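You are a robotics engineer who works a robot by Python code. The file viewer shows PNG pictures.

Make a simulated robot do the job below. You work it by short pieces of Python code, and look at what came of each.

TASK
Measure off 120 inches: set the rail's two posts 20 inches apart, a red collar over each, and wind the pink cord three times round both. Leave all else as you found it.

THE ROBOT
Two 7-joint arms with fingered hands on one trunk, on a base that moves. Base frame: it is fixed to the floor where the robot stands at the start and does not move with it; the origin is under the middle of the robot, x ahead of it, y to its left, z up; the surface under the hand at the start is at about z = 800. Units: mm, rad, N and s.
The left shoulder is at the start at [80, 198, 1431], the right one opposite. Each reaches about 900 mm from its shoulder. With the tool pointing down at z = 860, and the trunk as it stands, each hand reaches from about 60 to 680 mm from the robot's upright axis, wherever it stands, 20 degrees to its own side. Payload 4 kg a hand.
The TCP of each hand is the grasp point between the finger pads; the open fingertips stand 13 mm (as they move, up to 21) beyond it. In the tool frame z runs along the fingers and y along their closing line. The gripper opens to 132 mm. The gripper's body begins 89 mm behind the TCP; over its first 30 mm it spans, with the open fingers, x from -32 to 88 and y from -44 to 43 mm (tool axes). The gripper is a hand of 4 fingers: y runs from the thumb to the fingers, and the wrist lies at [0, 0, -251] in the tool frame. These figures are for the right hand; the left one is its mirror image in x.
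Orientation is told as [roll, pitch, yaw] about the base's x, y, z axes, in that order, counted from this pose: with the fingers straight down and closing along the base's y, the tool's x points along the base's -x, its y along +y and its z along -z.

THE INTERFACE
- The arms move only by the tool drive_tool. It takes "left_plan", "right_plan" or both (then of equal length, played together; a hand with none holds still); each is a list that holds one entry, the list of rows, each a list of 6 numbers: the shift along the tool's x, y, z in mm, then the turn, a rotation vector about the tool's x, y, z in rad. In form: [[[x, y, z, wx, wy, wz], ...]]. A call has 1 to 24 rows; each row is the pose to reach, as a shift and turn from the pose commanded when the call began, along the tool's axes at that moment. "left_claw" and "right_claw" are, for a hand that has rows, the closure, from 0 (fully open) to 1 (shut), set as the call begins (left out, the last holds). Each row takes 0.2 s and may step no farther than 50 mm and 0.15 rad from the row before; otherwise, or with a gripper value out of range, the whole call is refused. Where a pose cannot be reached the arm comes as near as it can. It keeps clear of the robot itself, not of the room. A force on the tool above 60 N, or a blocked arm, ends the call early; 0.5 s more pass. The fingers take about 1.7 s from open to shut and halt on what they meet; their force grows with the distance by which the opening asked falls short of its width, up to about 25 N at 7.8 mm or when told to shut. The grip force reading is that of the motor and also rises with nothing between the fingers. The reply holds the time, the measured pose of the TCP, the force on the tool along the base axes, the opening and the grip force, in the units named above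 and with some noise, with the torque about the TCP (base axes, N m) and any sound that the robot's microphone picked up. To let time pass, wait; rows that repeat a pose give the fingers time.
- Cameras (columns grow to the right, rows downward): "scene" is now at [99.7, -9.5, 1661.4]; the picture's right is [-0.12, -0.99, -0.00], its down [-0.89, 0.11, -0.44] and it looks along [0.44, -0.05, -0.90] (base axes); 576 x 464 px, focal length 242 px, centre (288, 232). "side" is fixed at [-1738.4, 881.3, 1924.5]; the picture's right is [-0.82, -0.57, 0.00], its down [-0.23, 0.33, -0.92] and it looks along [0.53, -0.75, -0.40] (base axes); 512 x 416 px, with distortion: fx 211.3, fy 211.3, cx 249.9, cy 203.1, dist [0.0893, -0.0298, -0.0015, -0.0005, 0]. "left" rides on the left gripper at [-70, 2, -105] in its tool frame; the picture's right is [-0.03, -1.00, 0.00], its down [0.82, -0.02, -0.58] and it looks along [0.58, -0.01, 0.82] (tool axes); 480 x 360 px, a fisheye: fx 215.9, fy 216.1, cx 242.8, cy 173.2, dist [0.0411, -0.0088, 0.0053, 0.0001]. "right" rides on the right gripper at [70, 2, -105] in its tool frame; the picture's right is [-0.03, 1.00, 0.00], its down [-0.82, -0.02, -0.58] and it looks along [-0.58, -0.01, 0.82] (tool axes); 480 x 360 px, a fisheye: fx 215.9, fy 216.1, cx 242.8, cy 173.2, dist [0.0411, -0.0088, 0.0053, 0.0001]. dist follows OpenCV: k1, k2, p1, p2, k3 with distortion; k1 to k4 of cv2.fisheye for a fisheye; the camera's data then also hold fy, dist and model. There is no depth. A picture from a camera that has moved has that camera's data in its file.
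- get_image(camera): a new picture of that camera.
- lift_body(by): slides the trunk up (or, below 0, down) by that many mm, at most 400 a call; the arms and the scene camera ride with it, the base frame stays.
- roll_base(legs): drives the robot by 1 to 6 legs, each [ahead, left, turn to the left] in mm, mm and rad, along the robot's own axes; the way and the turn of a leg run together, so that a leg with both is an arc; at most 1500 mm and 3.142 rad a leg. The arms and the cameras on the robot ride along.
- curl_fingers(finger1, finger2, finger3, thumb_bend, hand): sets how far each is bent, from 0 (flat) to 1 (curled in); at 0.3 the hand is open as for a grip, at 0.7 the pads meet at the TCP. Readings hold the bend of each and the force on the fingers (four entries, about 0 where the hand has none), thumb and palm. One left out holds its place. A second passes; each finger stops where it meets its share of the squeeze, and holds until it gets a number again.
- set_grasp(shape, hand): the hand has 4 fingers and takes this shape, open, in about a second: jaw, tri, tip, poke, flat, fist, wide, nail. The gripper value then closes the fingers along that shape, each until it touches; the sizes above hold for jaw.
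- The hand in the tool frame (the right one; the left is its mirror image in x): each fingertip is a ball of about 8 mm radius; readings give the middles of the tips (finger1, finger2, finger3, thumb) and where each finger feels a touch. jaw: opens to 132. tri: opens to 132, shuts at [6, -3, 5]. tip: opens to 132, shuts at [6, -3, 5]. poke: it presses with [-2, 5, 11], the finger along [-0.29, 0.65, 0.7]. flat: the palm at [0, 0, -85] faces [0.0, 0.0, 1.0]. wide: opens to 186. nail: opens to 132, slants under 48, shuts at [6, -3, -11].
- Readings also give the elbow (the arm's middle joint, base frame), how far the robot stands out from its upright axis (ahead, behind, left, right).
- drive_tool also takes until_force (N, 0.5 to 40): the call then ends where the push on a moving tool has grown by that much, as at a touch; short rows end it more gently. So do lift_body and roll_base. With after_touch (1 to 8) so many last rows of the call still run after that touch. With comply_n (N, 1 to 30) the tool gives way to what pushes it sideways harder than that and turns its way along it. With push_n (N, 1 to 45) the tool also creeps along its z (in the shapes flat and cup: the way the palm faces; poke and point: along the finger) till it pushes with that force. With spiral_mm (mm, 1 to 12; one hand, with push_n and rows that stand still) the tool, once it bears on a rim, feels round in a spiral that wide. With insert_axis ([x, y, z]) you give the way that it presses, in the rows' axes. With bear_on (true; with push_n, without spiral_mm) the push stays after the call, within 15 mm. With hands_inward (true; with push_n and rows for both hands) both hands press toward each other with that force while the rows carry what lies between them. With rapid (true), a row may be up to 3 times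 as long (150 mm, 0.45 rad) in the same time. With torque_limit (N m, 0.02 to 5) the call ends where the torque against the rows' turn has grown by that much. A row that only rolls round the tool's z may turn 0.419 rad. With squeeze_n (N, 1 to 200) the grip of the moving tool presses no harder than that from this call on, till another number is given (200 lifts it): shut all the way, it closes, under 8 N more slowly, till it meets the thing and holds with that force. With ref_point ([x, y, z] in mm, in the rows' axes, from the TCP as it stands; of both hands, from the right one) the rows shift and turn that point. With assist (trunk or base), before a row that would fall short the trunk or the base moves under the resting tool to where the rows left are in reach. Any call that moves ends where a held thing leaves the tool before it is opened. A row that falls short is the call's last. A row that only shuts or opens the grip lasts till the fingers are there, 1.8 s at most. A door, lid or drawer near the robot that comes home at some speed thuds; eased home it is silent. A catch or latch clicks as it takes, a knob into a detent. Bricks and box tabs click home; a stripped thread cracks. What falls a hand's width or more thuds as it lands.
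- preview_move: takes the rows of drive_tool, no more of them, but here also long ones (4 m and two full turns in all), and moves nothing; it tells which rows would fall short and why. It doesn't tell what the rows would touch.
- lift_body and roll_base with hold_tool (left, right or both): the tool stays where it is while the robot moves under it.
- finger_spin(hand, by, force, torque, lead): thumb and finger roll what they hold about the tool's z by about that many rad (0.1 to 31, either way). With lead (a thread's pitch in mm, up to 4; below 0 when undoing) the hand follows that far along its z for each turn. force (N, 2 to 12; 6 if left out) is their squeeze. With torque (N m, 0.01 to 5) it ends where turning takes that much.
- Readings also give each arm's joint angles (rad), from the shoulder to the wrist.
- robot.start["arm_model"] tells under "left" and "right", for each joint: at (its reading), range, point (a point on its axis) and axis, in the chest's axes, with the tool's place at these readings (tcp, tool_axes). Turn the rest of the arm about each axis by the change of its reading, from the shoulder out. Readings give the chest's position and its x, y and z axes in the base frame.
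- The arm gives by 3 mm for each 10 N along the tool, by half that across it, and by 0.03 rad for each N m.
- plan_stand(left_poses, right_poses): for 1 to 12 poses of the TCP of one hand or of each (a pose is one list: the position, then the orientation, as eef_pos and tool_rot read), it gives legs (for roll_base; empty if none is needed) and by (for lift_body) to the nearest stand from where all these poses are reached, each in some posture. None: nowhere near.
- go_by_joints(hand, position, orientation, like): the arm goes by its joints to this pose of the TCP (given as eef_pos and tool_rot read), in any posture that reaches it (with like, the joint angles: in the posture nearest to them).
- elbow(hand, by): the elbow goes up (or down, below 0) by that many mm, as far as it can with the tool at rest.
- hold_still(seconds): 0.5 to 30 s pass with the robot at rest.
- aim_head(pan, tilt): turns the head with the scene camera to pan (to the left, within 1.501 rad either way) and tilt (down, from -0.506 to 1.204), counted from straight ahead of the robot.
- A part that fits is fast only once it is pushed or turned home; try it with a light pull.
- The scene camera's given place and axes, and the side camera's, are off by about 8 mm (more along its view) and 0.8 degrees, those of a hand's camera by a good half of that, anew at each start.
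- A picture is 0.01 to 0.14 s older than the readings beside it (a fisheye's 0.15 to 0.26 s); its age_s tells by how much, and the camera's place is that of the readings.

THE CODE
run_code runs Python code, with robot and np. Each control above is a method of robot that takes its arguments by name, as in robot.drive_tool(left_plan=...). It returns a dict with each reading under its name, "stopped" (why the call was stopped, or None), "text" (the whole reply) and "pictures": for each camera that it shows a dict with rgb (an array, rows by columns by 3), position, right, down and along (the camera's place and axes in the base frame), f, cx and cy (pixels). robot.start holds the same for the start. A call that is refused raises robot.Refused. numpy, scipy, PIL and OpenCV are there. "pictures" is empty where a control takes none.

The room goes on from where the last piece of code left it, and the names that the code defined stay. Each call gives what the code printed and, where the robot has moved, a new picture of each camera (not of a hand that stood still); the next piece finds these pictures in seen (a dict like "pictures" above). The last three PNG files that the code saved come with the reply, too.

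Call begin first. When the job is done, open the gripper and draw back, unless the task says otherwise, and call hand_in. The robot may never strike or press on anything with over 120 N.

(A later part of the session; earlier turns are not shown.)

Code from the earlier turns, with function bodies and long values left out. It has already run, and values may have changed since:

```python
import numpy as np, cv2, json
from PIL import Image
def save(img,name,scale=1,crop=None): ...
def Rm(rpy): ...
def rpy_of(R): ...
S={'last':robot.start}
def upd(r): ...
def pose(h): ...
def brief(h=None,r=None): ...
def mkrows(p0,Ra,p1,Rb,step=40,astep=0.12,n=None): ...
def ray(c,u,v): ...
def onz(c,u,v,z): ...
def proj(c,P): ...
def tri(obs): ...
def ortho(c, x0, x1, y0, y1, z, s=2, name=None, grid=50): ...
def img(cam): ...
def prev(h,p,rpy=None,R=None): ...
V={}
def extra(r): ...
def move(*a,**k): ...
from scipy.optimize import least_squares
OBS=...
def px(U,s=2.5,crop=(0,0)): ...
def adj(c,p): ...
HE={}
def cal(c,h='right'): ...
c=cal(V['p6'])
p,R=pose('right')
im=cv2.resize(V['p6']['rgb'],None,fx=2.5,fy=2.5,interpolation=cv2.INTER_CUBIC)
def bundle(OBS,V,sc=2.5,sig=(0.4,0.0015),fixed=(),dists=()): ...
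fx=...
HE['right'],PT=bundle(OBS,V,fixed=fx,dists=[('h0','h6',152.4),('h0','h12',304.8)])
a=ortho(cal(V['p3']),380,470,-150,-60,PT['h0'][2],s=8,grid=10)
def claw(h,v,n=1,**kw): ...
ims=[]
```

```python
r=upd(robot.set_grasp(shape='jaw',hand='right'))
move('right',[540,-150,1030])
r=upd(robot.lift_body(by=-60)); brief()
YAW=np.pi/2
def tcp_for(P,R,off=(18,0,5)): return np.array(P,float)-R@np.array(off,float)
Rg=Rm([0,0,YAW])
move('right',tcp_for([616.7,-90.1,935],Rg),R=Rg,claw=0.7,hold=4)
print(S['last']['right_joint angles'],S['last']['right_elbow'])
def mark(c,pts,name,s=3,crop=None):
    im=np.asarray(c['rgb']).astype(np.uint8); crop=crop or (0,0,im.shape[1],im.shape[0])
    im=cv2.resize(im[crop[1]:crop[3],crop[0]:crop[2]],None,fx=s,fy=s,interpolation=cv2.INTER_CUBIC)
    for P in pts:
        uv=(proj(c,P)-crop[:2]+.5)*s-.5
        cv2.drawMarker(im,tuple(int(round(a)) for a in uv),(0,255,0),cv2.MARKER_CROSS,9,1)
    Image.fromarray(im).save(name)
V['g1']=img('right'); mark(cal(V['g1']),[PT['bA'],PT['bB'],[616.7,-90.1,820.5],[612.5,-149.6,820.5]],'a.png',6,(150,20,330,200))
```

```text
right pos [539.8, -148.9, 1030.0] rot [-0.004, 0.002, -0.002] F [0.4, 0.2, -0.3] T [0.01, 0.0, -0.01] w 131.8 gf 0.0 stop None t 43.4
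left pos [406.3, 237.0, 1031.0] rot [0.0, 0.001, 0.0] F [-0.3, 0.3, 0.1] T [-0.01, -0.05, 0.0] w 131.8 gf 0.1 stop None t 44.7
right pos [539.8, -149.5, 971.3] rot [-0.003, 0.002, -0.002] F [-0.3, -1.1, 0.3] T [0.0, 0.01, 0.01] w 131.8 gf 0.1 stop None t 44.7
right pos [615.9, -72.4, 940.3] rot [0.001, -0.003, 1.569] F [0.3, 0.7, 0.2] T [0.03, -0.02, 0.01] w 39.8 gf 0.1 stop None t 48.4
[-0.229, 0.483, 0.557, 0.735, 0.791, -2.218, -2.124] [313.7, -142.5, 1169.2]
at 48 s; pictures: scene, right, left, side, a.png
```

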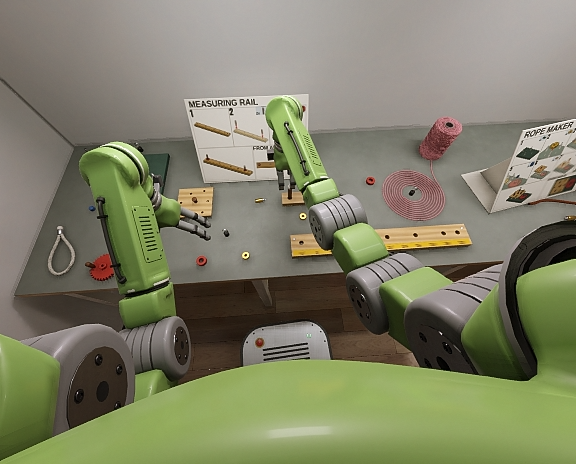

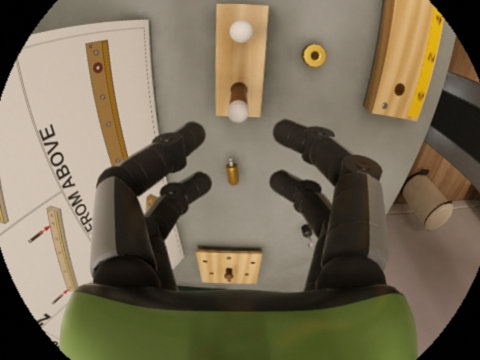

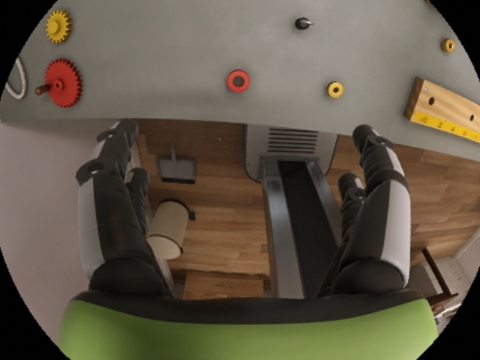

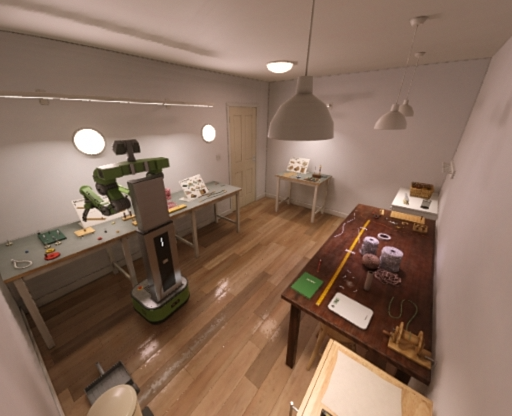

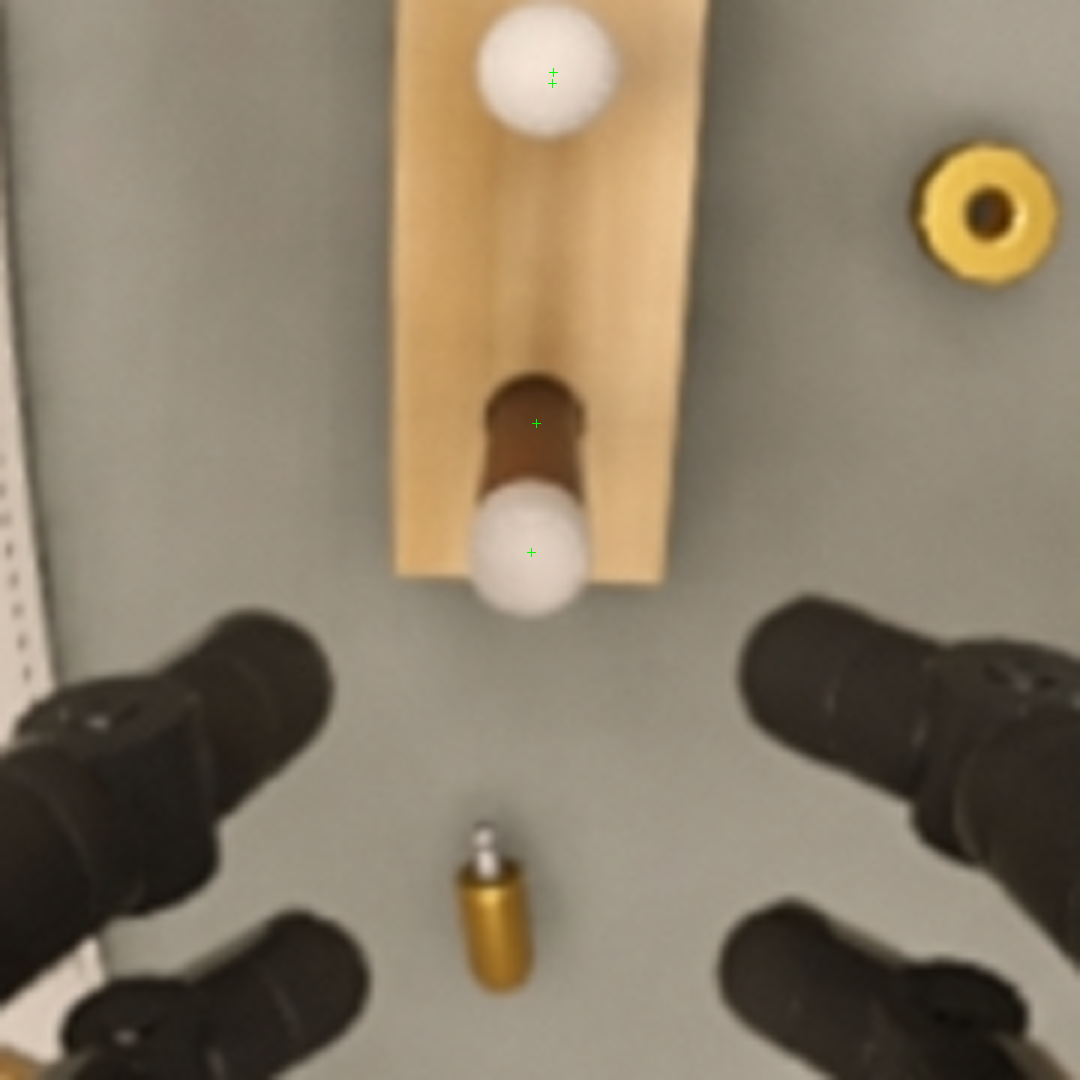

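```python
move('right',tcp_for([616.7,-90.1,873],Rg),R=Rg,step=15,hold=3)
move('right',tcp_for([616.7,-90.1,873],Rg),R=Rg,step=15,hold=2)
V['g2']=img('right'); mark(cal(V['g2']),[PT['bA'],PT['bB'],[616.7,-90.1,820.5],[616.7,-90.1,873]],'a.png',6,(150,50,330,230))
claw('right',0.85,2)
r=claw('right',1.0,3,squeeze_n=15); print(r['text'])
V['g3']=img('right'); mark(cal(V['g3']),[PT['bA'],PT['bB'],[616.7,-90.1,820.5],[616.7,-90.1,873]],'b.png',6,(150,50,330,230))
```

```text
right pos [618.2, -73.9, 875.3] rot [-0.002, -0.002, 1.568] F [0.0, 0.1, -0.1] T [-0.03, -0.02, 0.02] w 39.8 gf 0.0 stop None t 50.1
right pos [616.9, -71.7, 878.4] rot [-0.004, 0.0, 1.568] F [0.3, -0.1, -0.4] T [0.0, 0.0, -0.02] w 39.8 gf 0.1 stop None t 50.8
time: 53.7
left_eef_pos: [406.2, 237.9, 1029.8]
left_tool_rot: [0.0, 0.001, 0.0]
left_force: [0.3, 0.6, 0.6]
left_mean force: [-0.05, 0.02, -0.1]
left_ft_torque: [-0.02, 0.03, 0.01]
left_grip_width: 131.8
left_grasp_force: 0.0
left_shape: jaw
left_bend: [0.3, 0.3, 0.3, 0.3]
left_finger forces: [0.0, 0.1, 0.0, 0.1, 0.0, 0.0]
left_fingertips: [[-17.9, 74.7, 4.2], [18.3, 74.1, 5.0], [17.7, -74.3, 5.5], [-18.0, -73.5, 5.1]]
left_joint angles: [0.12, -0.749, 1.656, 1.154, 1.841, 2.866, -2.991]
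left_elbow: [118.4, 201.7, 1172.0]
right_eef_pos: [617.0, -71.8, 878.1]
right_tool_rot: [-0.002, -0.002, 1.568]
right_force: [-0.5, 0.4, 0.3]
right_mean force: [0.26, -0.18, 0.46]
right_ft_torque: [0.0, -0.02, 0.02]
right_grip_width: 7.7
right_grasp_force: 7.1
right_shape: jaw
right_bend: [0.67, 0.71, 0.71, 0.66]
right_finger forces: [6.4, 0.0, 0.0, 0.0, 6.4, 0.0]
right_fingertips: [[17.3, 13.3, 5.2], [-18.7, 5.0, 5.4], [-18.1, -6.9, 5.2], [18.5, -13.9, 5.4]]
right_touch: [[16.5, 7.7, 4.8], -, -, [16.5, -7.8, 4.5]]
right_joint angles: [-0.23, 0.538, 0.382, 0.702, 0.649, -1.977, -2.26]
right_elbow: [316.2, -139.4, 1151.1]
right joints allow a turn about the tool's z of: [5.411, -0.698]
trunk travel left (down, up): [-778.0, 62.0]
robot x, y, heading: [0.1, 0.3, 0.002]
stands out: [677.0, 275.0, 321.0, 279.0]
chest position: [3.0, 1.3, 1368.2]
chest axes: [[1.0, 0.0, -0.0023], [0.0, 1.0, -0.0004], [0.0023, 0.0004, 1.0]]
head pan, tilt: [-0.122, 1.11]
stops so far: 1
at 54 s; pictures: scene, right, side, a.png, b.png
```

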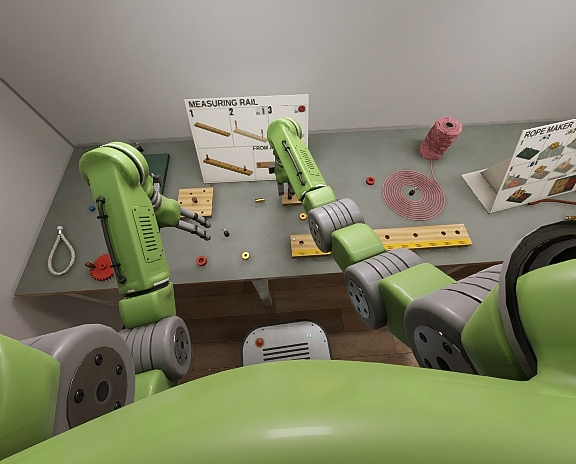

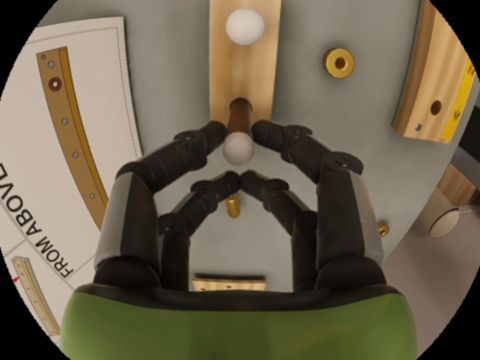

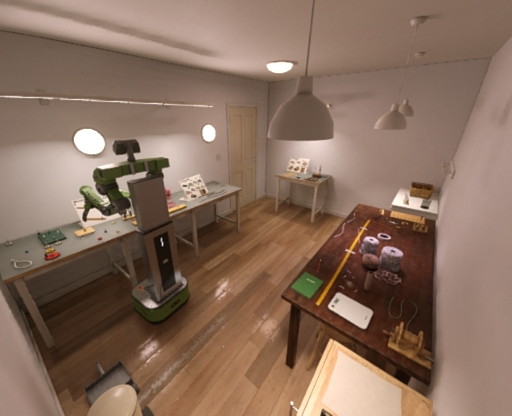

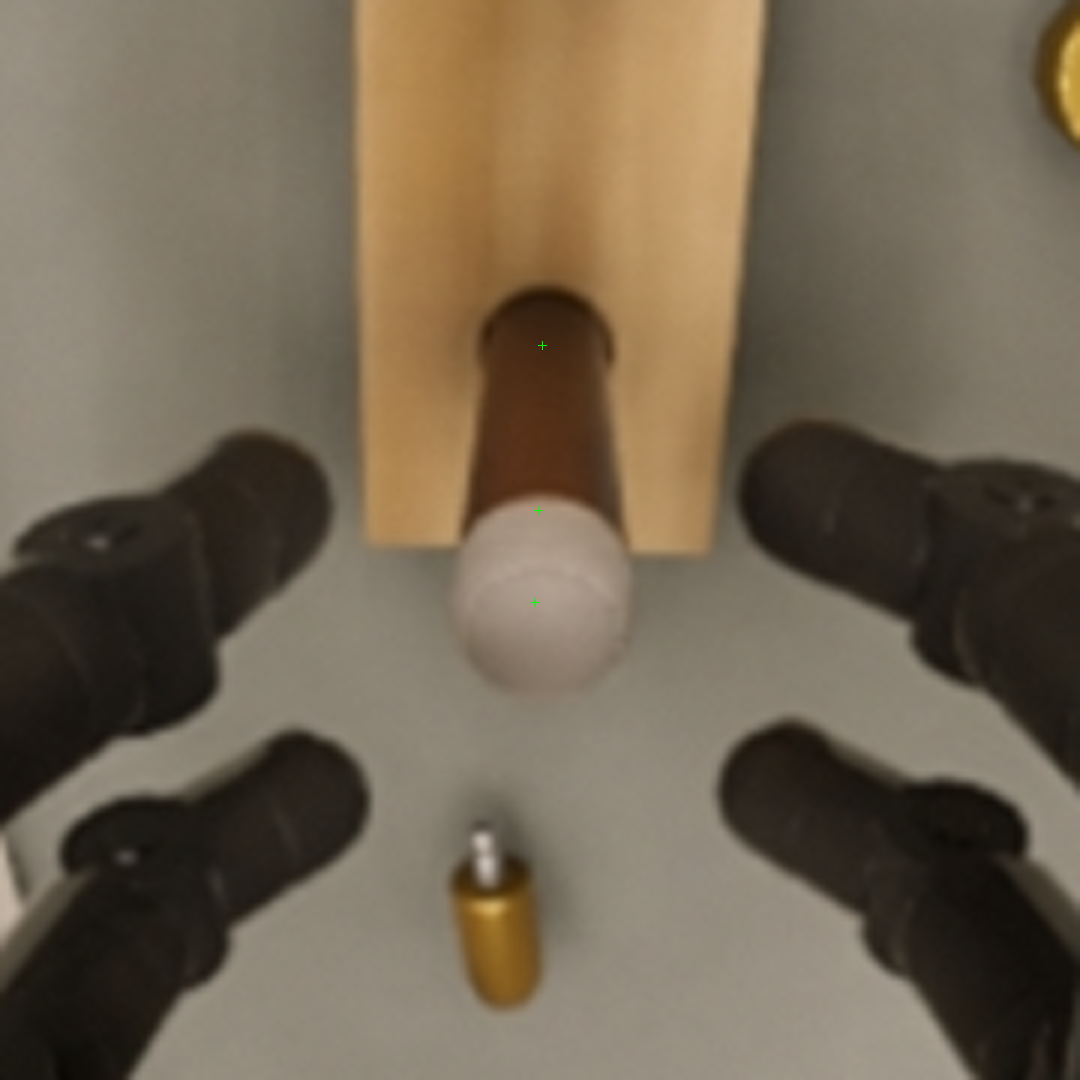

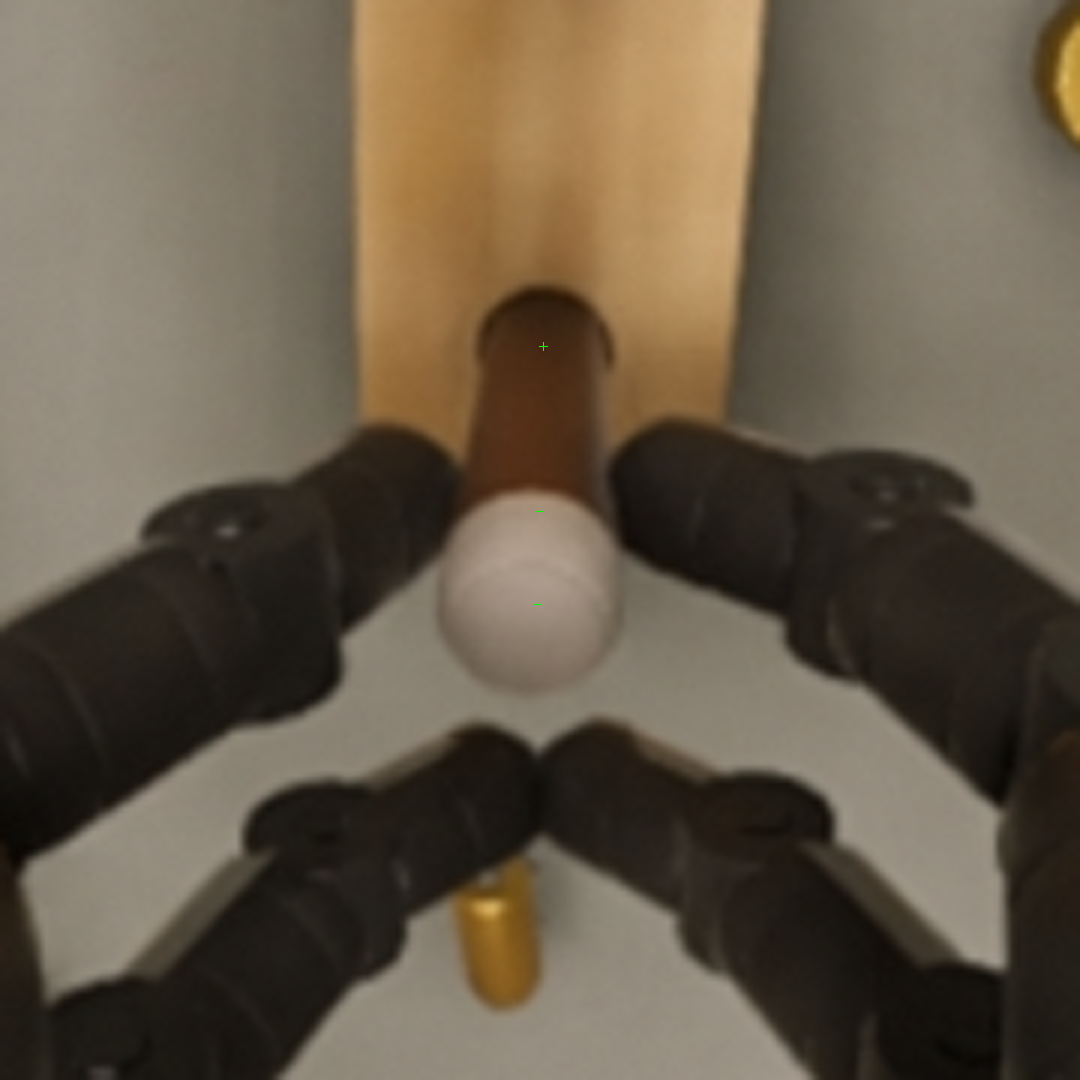

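```python
def rel(h,d,n=None,step=5,hold=0,quiet=False,**kw):
    p0,Ra=pose(h); d=np.array(d,float)
    if n is None: n=max(1,int(np.ceil(np.linalg.norm(d)/step)))
    dl=Ra.T@d
    rows=[list(map(float,np.r_[dl*(i+1)/n,0,0,0])) for i in range(n)]; rows+=[rows[-1]]*hold
    r=upd(robot.drive_tool(**{h+'_plan':[rows]},**kw))
    if not quiet: brief(h); print('   ff',r[h+'_finger forces'],r.get(h+'_touch'),r.get(h+'_mean force'))
    extra(r); return r
rel('right',[0,0,12],step=3,until_force=6)
rel('right',[0,0,38],step=5,until_force=6,hold=3)
V['g4']=img('right'); save(V['g4'],'a.png',6,(150,20,330,200)); PG4=pose('right')
```

```text
right pos [615.1, -71.5, 891.9] rot [-0.001, -0.002, 1.579] F [-0.6, 0.2, 0.2] T [-0.01, 0.01, 0.01] w 5.9 gf 7.5 stop None t 54.9
   ff [6.6, 0.0, 0.1, 0.0, 6.7, 0.0] [[17.6, 7.7, 4.8], None, None, [16.5, -8.4, 4.3]] None
right pos [614.4, -69.2, 929.4] rot [-0.001, -0.002, 1.579] F [-0.1, -0.9, 0.3] T [0.01, 0.0, -0.03] w 5.9 gf 6.9 stop None t 57.3
   ff [7.1, 0.0, 0.0, 0.0, 7.0, 0.1] [[17.0, 7.9, 5.1], None, None, [17.3, -8.2, 5.3]] [-0.23, -0.08, -0.2]
at 57 s; pictures: scene, right, side, a.png
```

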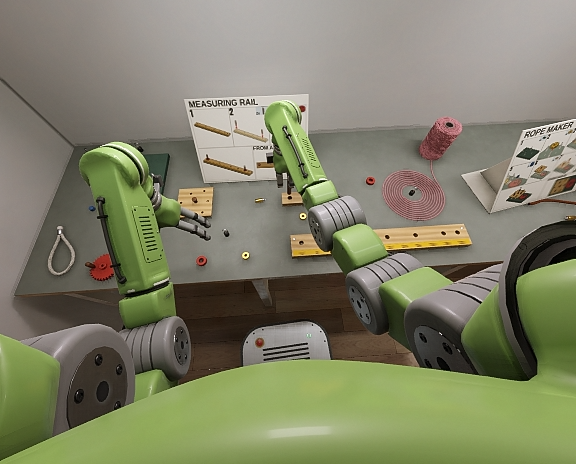

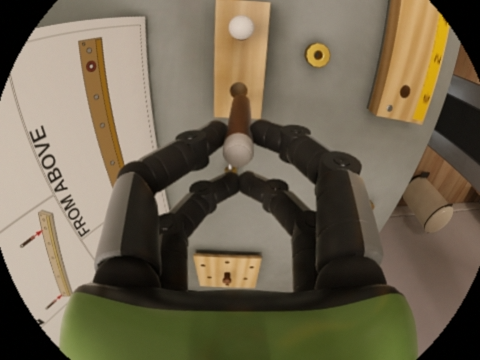

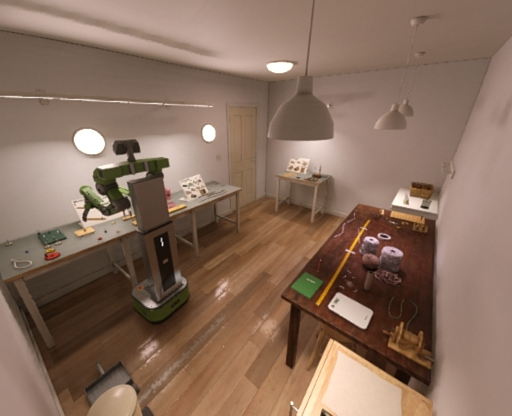

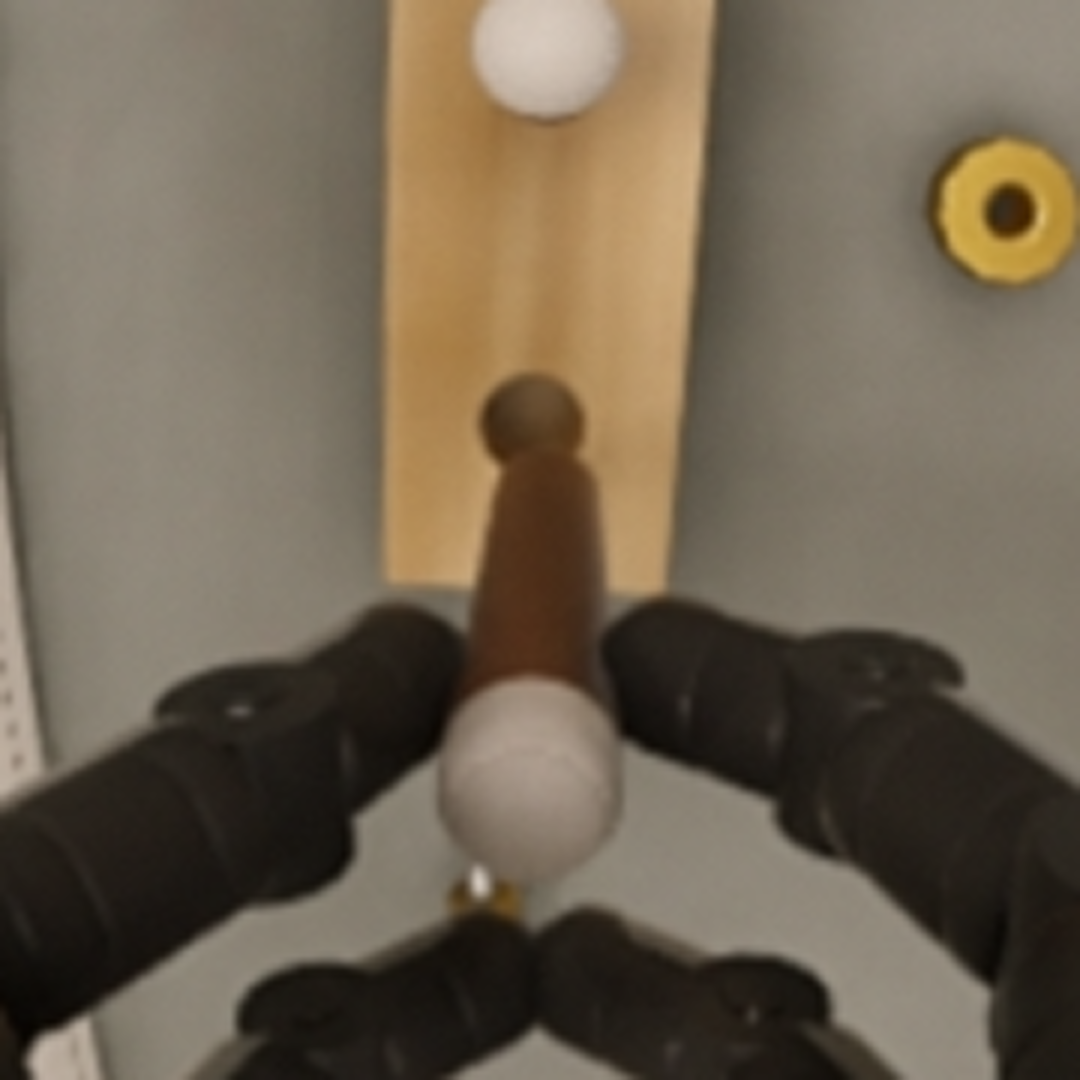

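```python
def intool(c,p,R):
    d=dict(c); d['position']=R.T@(np.array(c['position'])-p)
    for k in ('right','down','along'): d[k]=R.T@np.array(c[k])
    return d
CT={'right':intool(cal(V['g4']),*PG4)}
print(CT['right']['position'],CT['right']['along'])
for z in (70,75,80): print(z,onz(CT['right'],*px((548,449),6,(150,20)),z))
print('ball',onz(CT['right'],*px((531,780),6,(150,20)),878.1-891.7))
move('right',[560,-80,950],R=Rg,step=25)
move('right',tcp_for([423.3,-104.2,845],Rg,(17,0.5,75)),R=Rg,step=25,hold=2)
move('right',tcp_for([423.3,-104.2,832],Rg,(17,0.5,75)),R=Rg,step=5,hold=3)
V['i1']=img('right'); mark(cal(V['i1']),[PT['h0']],'a.png',10,(190,60,290,170))
```

```text
[  72.31    2.04 -111.43] [-0.58 -0.01  0.82]
70 [26.    0.68 70.  ]
75 [24.72  0.64 75.  ]
80 [23.44  0.6  80.  ]
ball [ 18.49  -0.91 -13.6 ]
right pos [562.2, -82.0, 948.8] rot [0.002, 0.007, 1.57] F [0.7, -1.0, 0.8] T [-0.01, 0.0, 0.02] w 6.7 gf 14.7 stop None t 58.5
right pos [423.1, -86.0, 922.4] rot [-0.001, -0.004, 1.567] F [0.5, -0.2, -0.2] T [0.05, -0.03, -0.01] w 6.7 gf 14.9 stop None t 60.4
right pos [423.9, -87.2, 907.8] rot [0.0, -0.005, 1.568] F [-0.5, -0.5, -0.1] T [0.03, 0.01, 0.01] w 6.7 gf 15.0 stop None t 61.9
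at 62 s; pictures: scene, right, side, a.png
```

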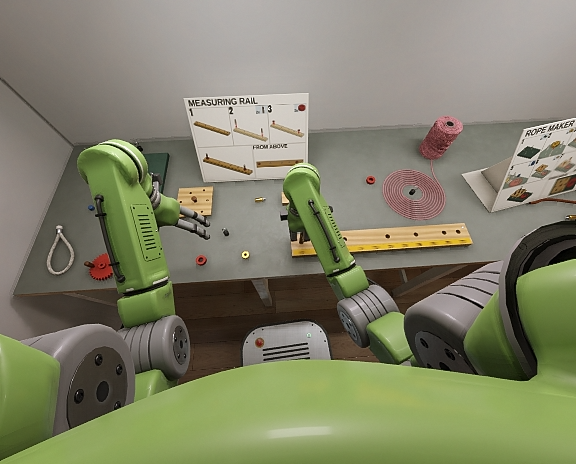

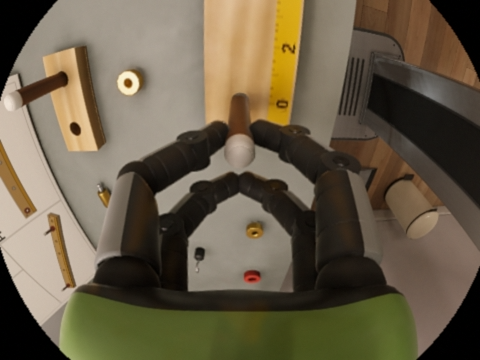

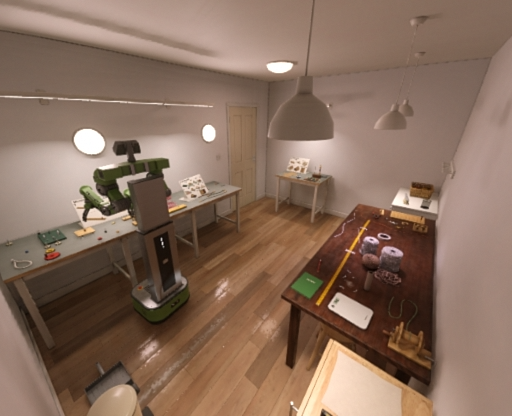

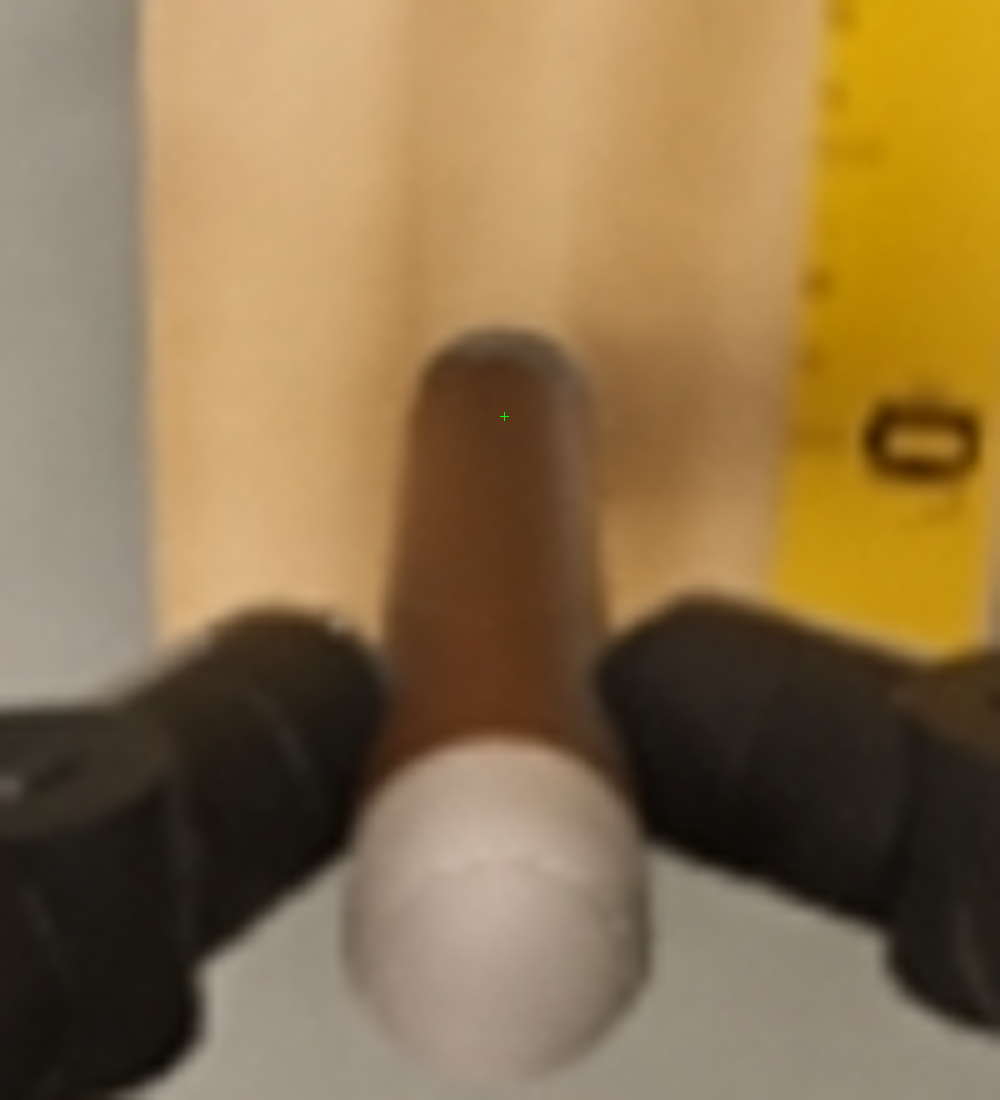

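```python
c=cal(V['i1']); p,R=pose('right')
print('foot edge',onz(c,*px((498,352),10,(190,60)),p[2]-75),'hole edge',onz(c,*px((503,328),10,(190,60)),824.8))
rel('right',[0,0.6,0],hold=1)
rel('right',[0,0,-16],step=1.5,until_force=3)
V['i2']=img('right'); mark(cal(V['i2']),[PT['h0']],'a.png',10,(190,60,290,170))
```

```text
foot edge [ 423.47 -112.33  832.8 ] hole edge [ 423.1  -112.47  824.8 ]
right pos [423.3, -86.7, 906.9] rot [0.0, -0.005, 1.568] F [-0.7, -0.3, -1.3] T [-0.01, 0.01, 0.02] w 6.7 gf 15.1 stop None t 62.4
   ff [13.0, 0.0, 0.0, 0.1, 13.1, 0.1] [[16.4, 8.8, 5.3], None, None, [17.7, -7.8, 5.4]] None
right pos [423.2, -85.6, 897.8] rot [0.0, -0.005, 1.568] F [0.1, 0.4, -0.5] T [-0.03, -0.01, 0.03] w 6.6 gf 14.8 stop stopped in row 9 (right hand): the force on the tool changed by as much as was asked; the commanded pose now lies on the row's line, as far along as the tool got t 64.6
   ff [13.3, 0.0, 0.0, 0.0, 13.1, 0.0] [[17.5, 8.0, 5.0], None, None, [16.7, -7.6, 5.0]] None
   !! stopped in row 9 (right hand): the force on the tool changed by as much as was asked; the commanded pose now lies on the row's line, as far along as the tool got
at 65 s; pictures: scene, right, side, a.png
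```

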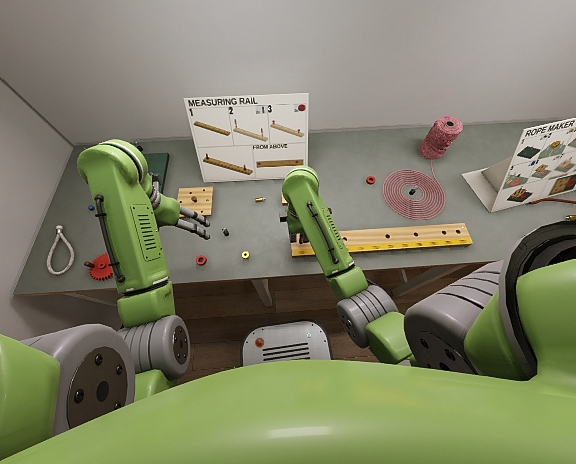

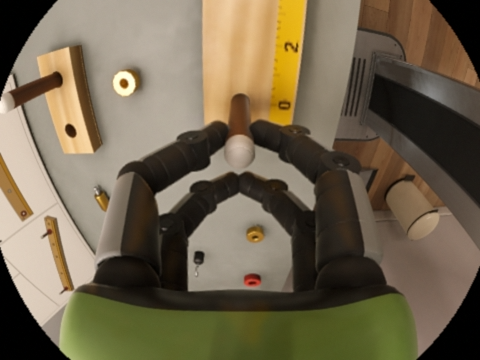

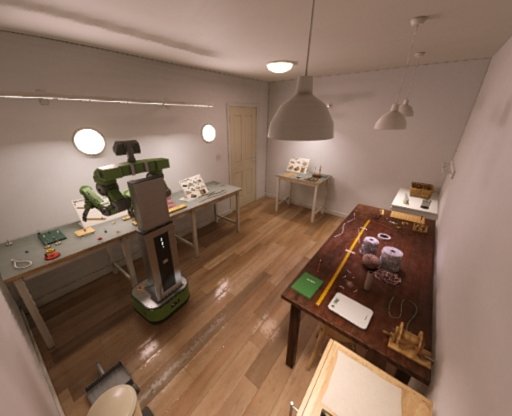

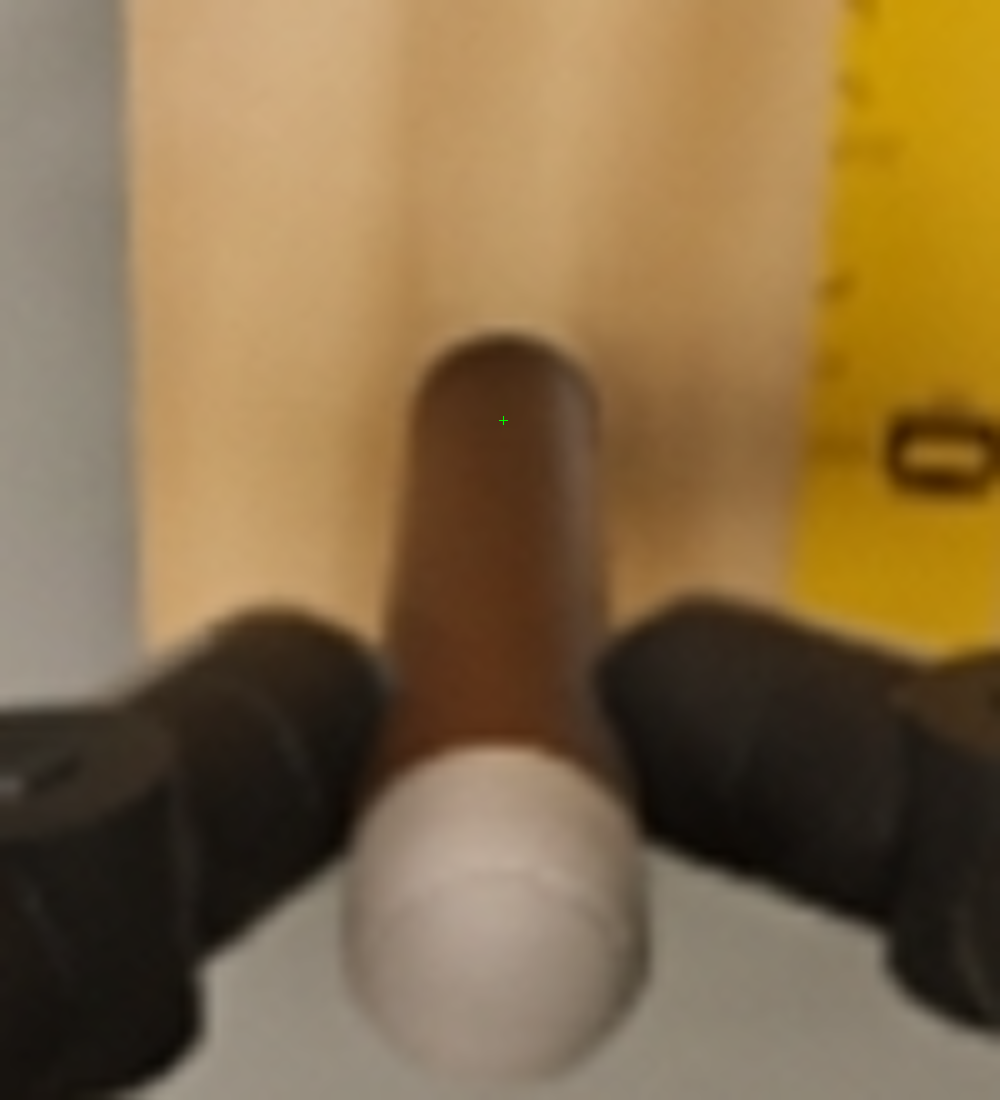

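```python
rel('right',[0,0,2.5],step=1.5,hold=1)
p,R=pose('right')
rel('right',[423.4-p[0],-87.0-p[1],0],hold=2)
V['i3']=img('right'); mark(cal(V['i3']),[PT['h0']],'a.png',16,(215,80,265,130))
rel('right',[0,0,-12],step=1,until_force=3)
V['i4']=img('right'); mark(cal(V['i4']),[PT['h0']],'b.png',16,(215,80,265,130))
```

```text
right pos [422.9, -85.1, 899.8] rot [-0.001, -0.004, 1.566] F [0.2, -0.4, 0.2] T [0.02, 0.02, -0.01] w 6.6 gf 15.0 stop None t 65.3
   ff [13.2, 0.0, 0.0, 0.0, 13.1, 0.0] [[17.0, 8.4, 5.4], None, None, [16.7, -7.8, 4.5]] None
right pos [423.6, -87.1, 901.5] rot [-0.001, -0.004, 1.569] F [-0.6, -0.4, -0.3] T [-0.04, 0.03, 0.0] w 6.6 gf 15.0 stop None t 66.0
   ff [13.1, 0.0, 0.0, 0.1, 13.1, 0.0] [[16.6, 7.5, 5.1], None, None, [16.8, -8.4, 4.6]] [-0.23, 0.67, -0.15]
right pos [424.8, -88.3, 889.6] rot [-0.001, -0.004, 1.569] F [-0.7, -0.1, 0.4] T [-0.02, 0.04, 0.01] w 6.6 gf 15.4 stop None t 68.7
   ff [13.4, 0.0, 0.0, 0.1, 12.9, 0.1] [[16.3, 8.2, 5.4], None, None, [17.2, -8.7, 4.4]] None
at 69 s; pictures: scene, right, side, a.png, b.png
```

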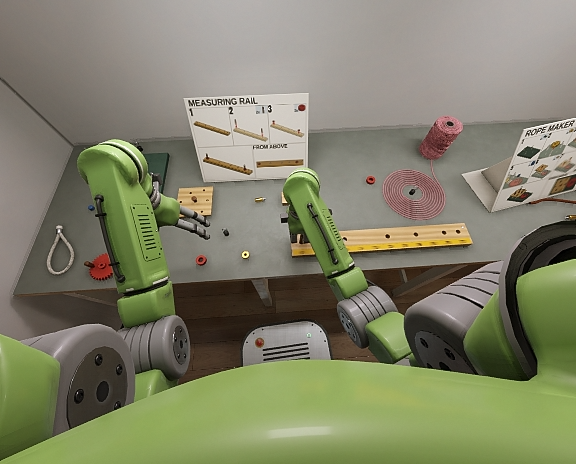

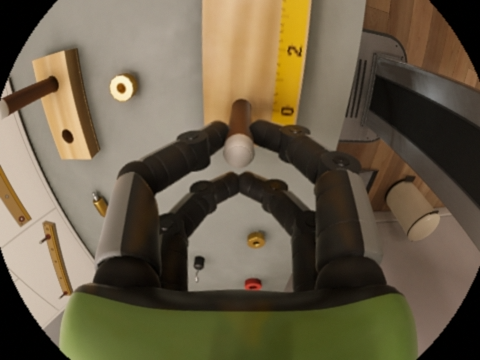

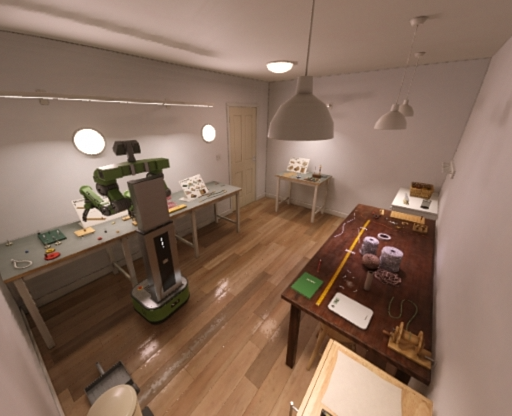

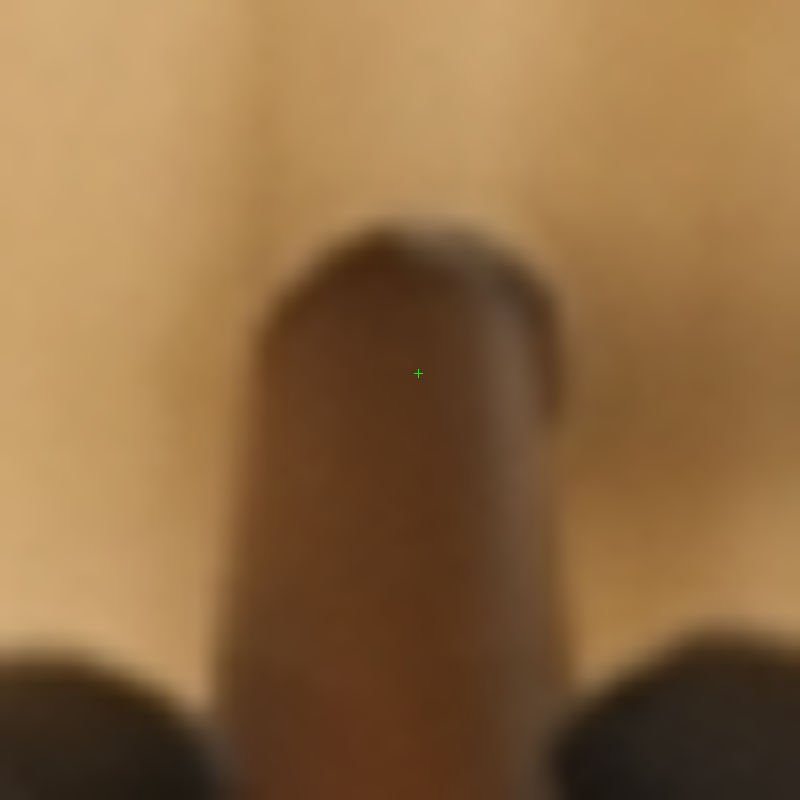

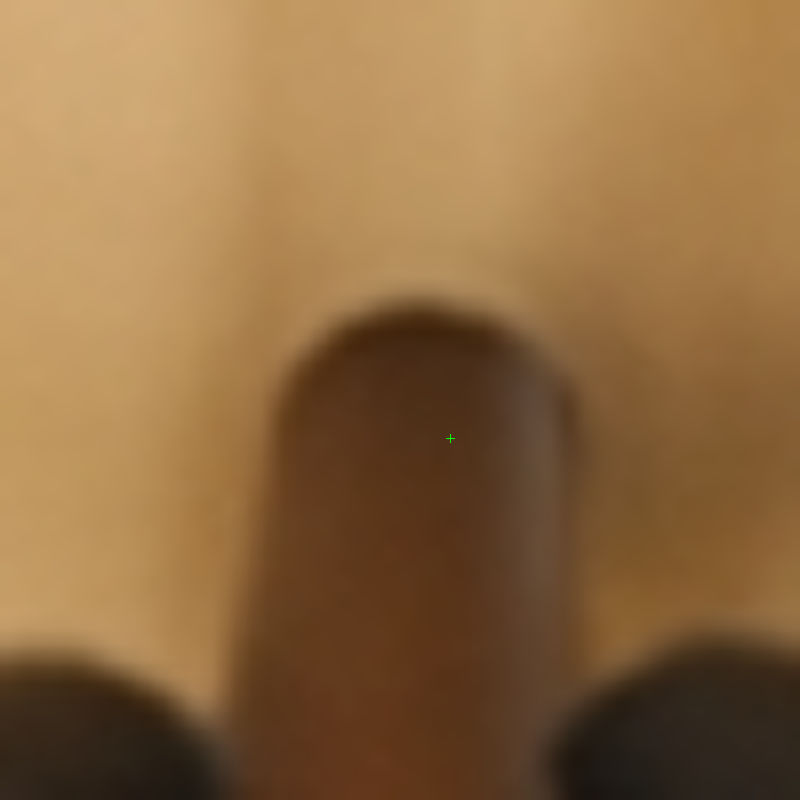

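```python
rel('right',[-1,0.8,-1],hold=1)
r=rel('right',[0,0,-20],step=1.5,until_force=6)
r=upd(robot.hold_still(seconds=0.5)); brief('right'); print(r['right_mean force'])
V['i5']=img('right'); mark(cal(V['i5']),[PT['h0']],'a.png',10,(190,60,290,170))
```

```text
right pos [423.6, -86.4, 887.8] rot [-0.001, -0.004, 1.569] F [-0.2, 0.2, -0.5] T [0.0, 0.03, 0.01] w 6.6 gf 14.6 stop None t 69.2
   ff [13.2, 0.1, 0.0, 0.0, 12.9, 0.0] [[17.8, 7.7, 4.7], None, None, [17.0, -8.1, 4.8]] None
right pos [424.3, -87.1, 879.4] rot [-0.001, 0.002, 1.569] F [0.0, -0.7, 2.6] T [-0.03, -0.01, -0.03] w 6.8 gf 14.8 stop stopped in row 10 (right hand): the force on the tool changed by as much as was asked; the commanded pose now lies on the row's line, as far along as the tool got t 71.7
   ff [14.5, 0.1, 0.1, 0.0, 14.3, 0.0] [[17.2, 7.3, 5.0], None, None, [17.0, -8.1, 5.4]] None
   !! stopped in row 10 (right hand): the force on the tool changed by as much as was asked; the commanded pose now lies on the row's line, as far along as the tool got
right pos [424.2, -87.0, 879.4] rot [-0.001, 0.002, 1.569] F [0.3, 0.7, 3.3] T [-0.05, 0.03, 0.0] w 6.8 gf 15.2 stop None t 72.2
[0.06, -0.03, 2.17]
at 72 s; pictures: scene, right, side, a.png
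```

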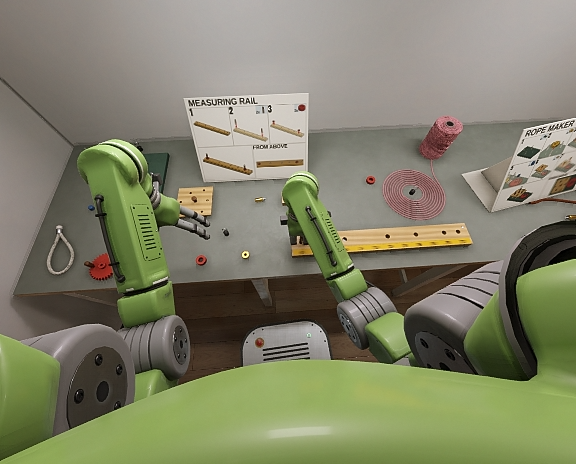

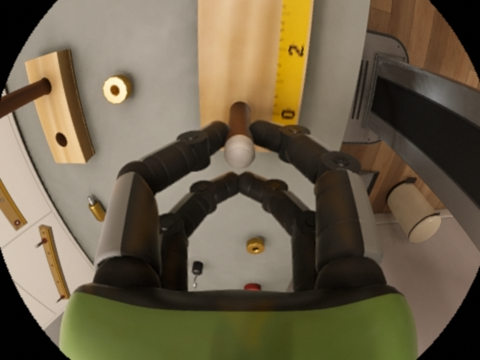

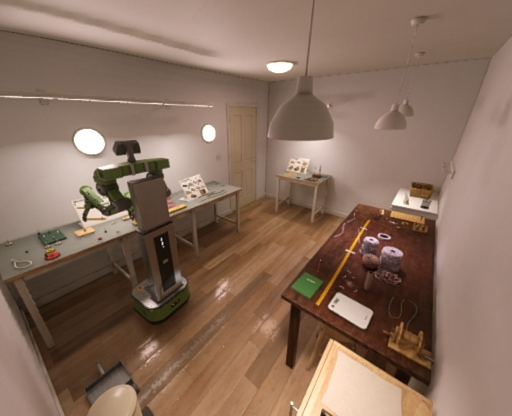

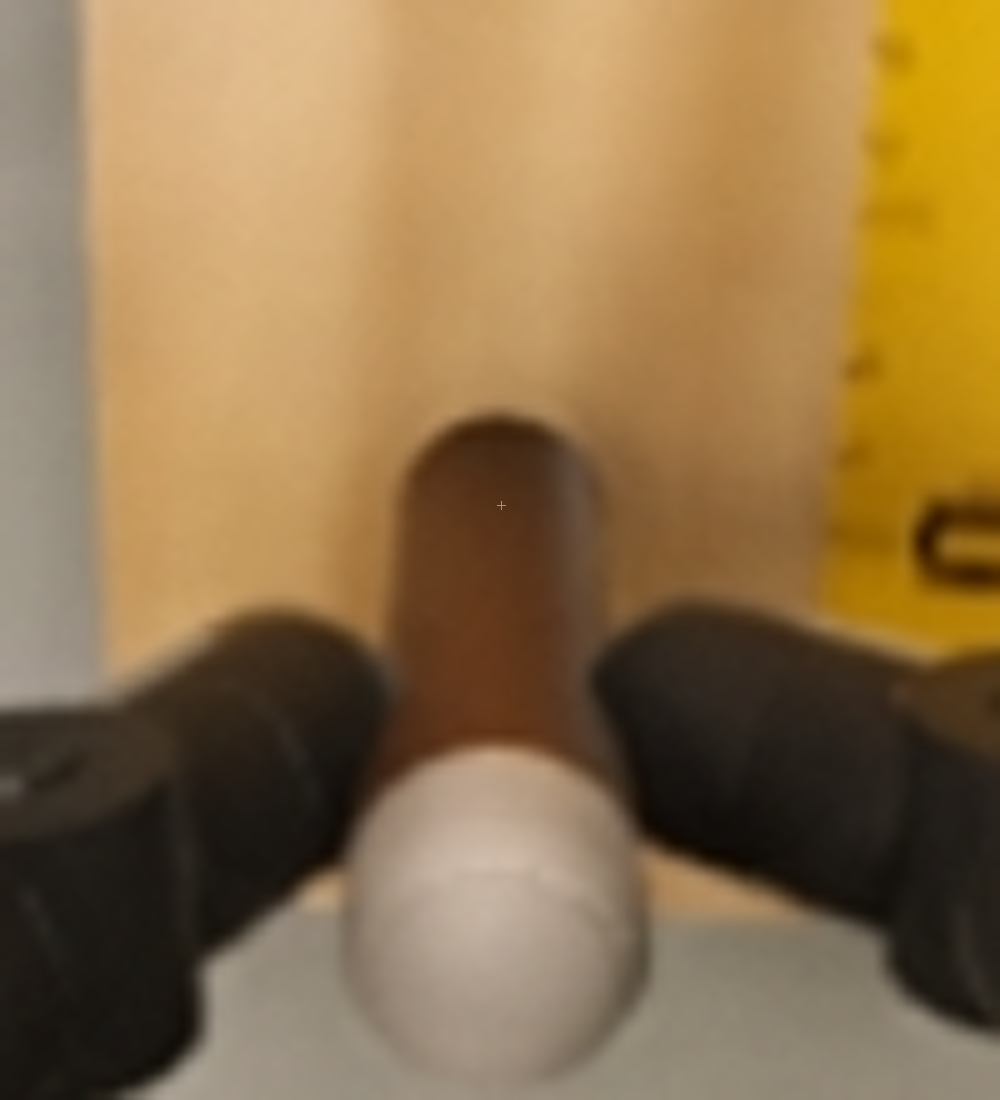

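```python
r=upd(robot.drive_tool(right_plan=[[[0]*6]*8],push_n=12)); brief('right'); extra(r); print(r.get('right_mean force'))
V['i6']=img('right'); mark(cal(V['i6']),[PT['h0']],'a.png',10,(190,60,290,170))
r=rel('right',[0,0,4],step=1,hold=3)
r=rel('right',[0,0,3],step=1,hold=3)
```

```text
right pos [424.1, -87.2, 877.8] rot [-0.004, 0.004, 1.569] F [-0.2, -0.8, 11.6] T [-0.18, 0.01, -0.02] w 6.9 gf 15.6 stop None t 73.9
[-0.76, -0.37, 9.6]
right pos [424.1, -87.2, 878.3] rot [-0.002, 0.002, 1.568] F [-0.7, 0.1, 3.0] T [-0.05, 0.03, 0.0] w 6.9 gf 15.0 stop None t 75.4
   ff [14.8, 0.1, 0.1, 0.0, 14.4, 0.0] [[17.1, 8.2, 5.6], None, None, [17.0, -6.9, 4.2]] [-0.45, -0.32, 4.06]
right pos [423.7, -86.8, 880.5] rot [-0.002, 0.001, 1.568] F [-0.2, 0.4, -0.1] T [-0.01, 0.01, 0.02] w 6.7 gf 15.1 stop None t 76.7
   ff [13.6, 0.0, 0.0, 0.1, 13.6, 0.0] [[16.8, 7.7, 5.3], None, None, [17.4, -7.6, 5.4]] [-0.15, -0.26, -0.19]
at 77 s; pictures: scene, side, a.png
```

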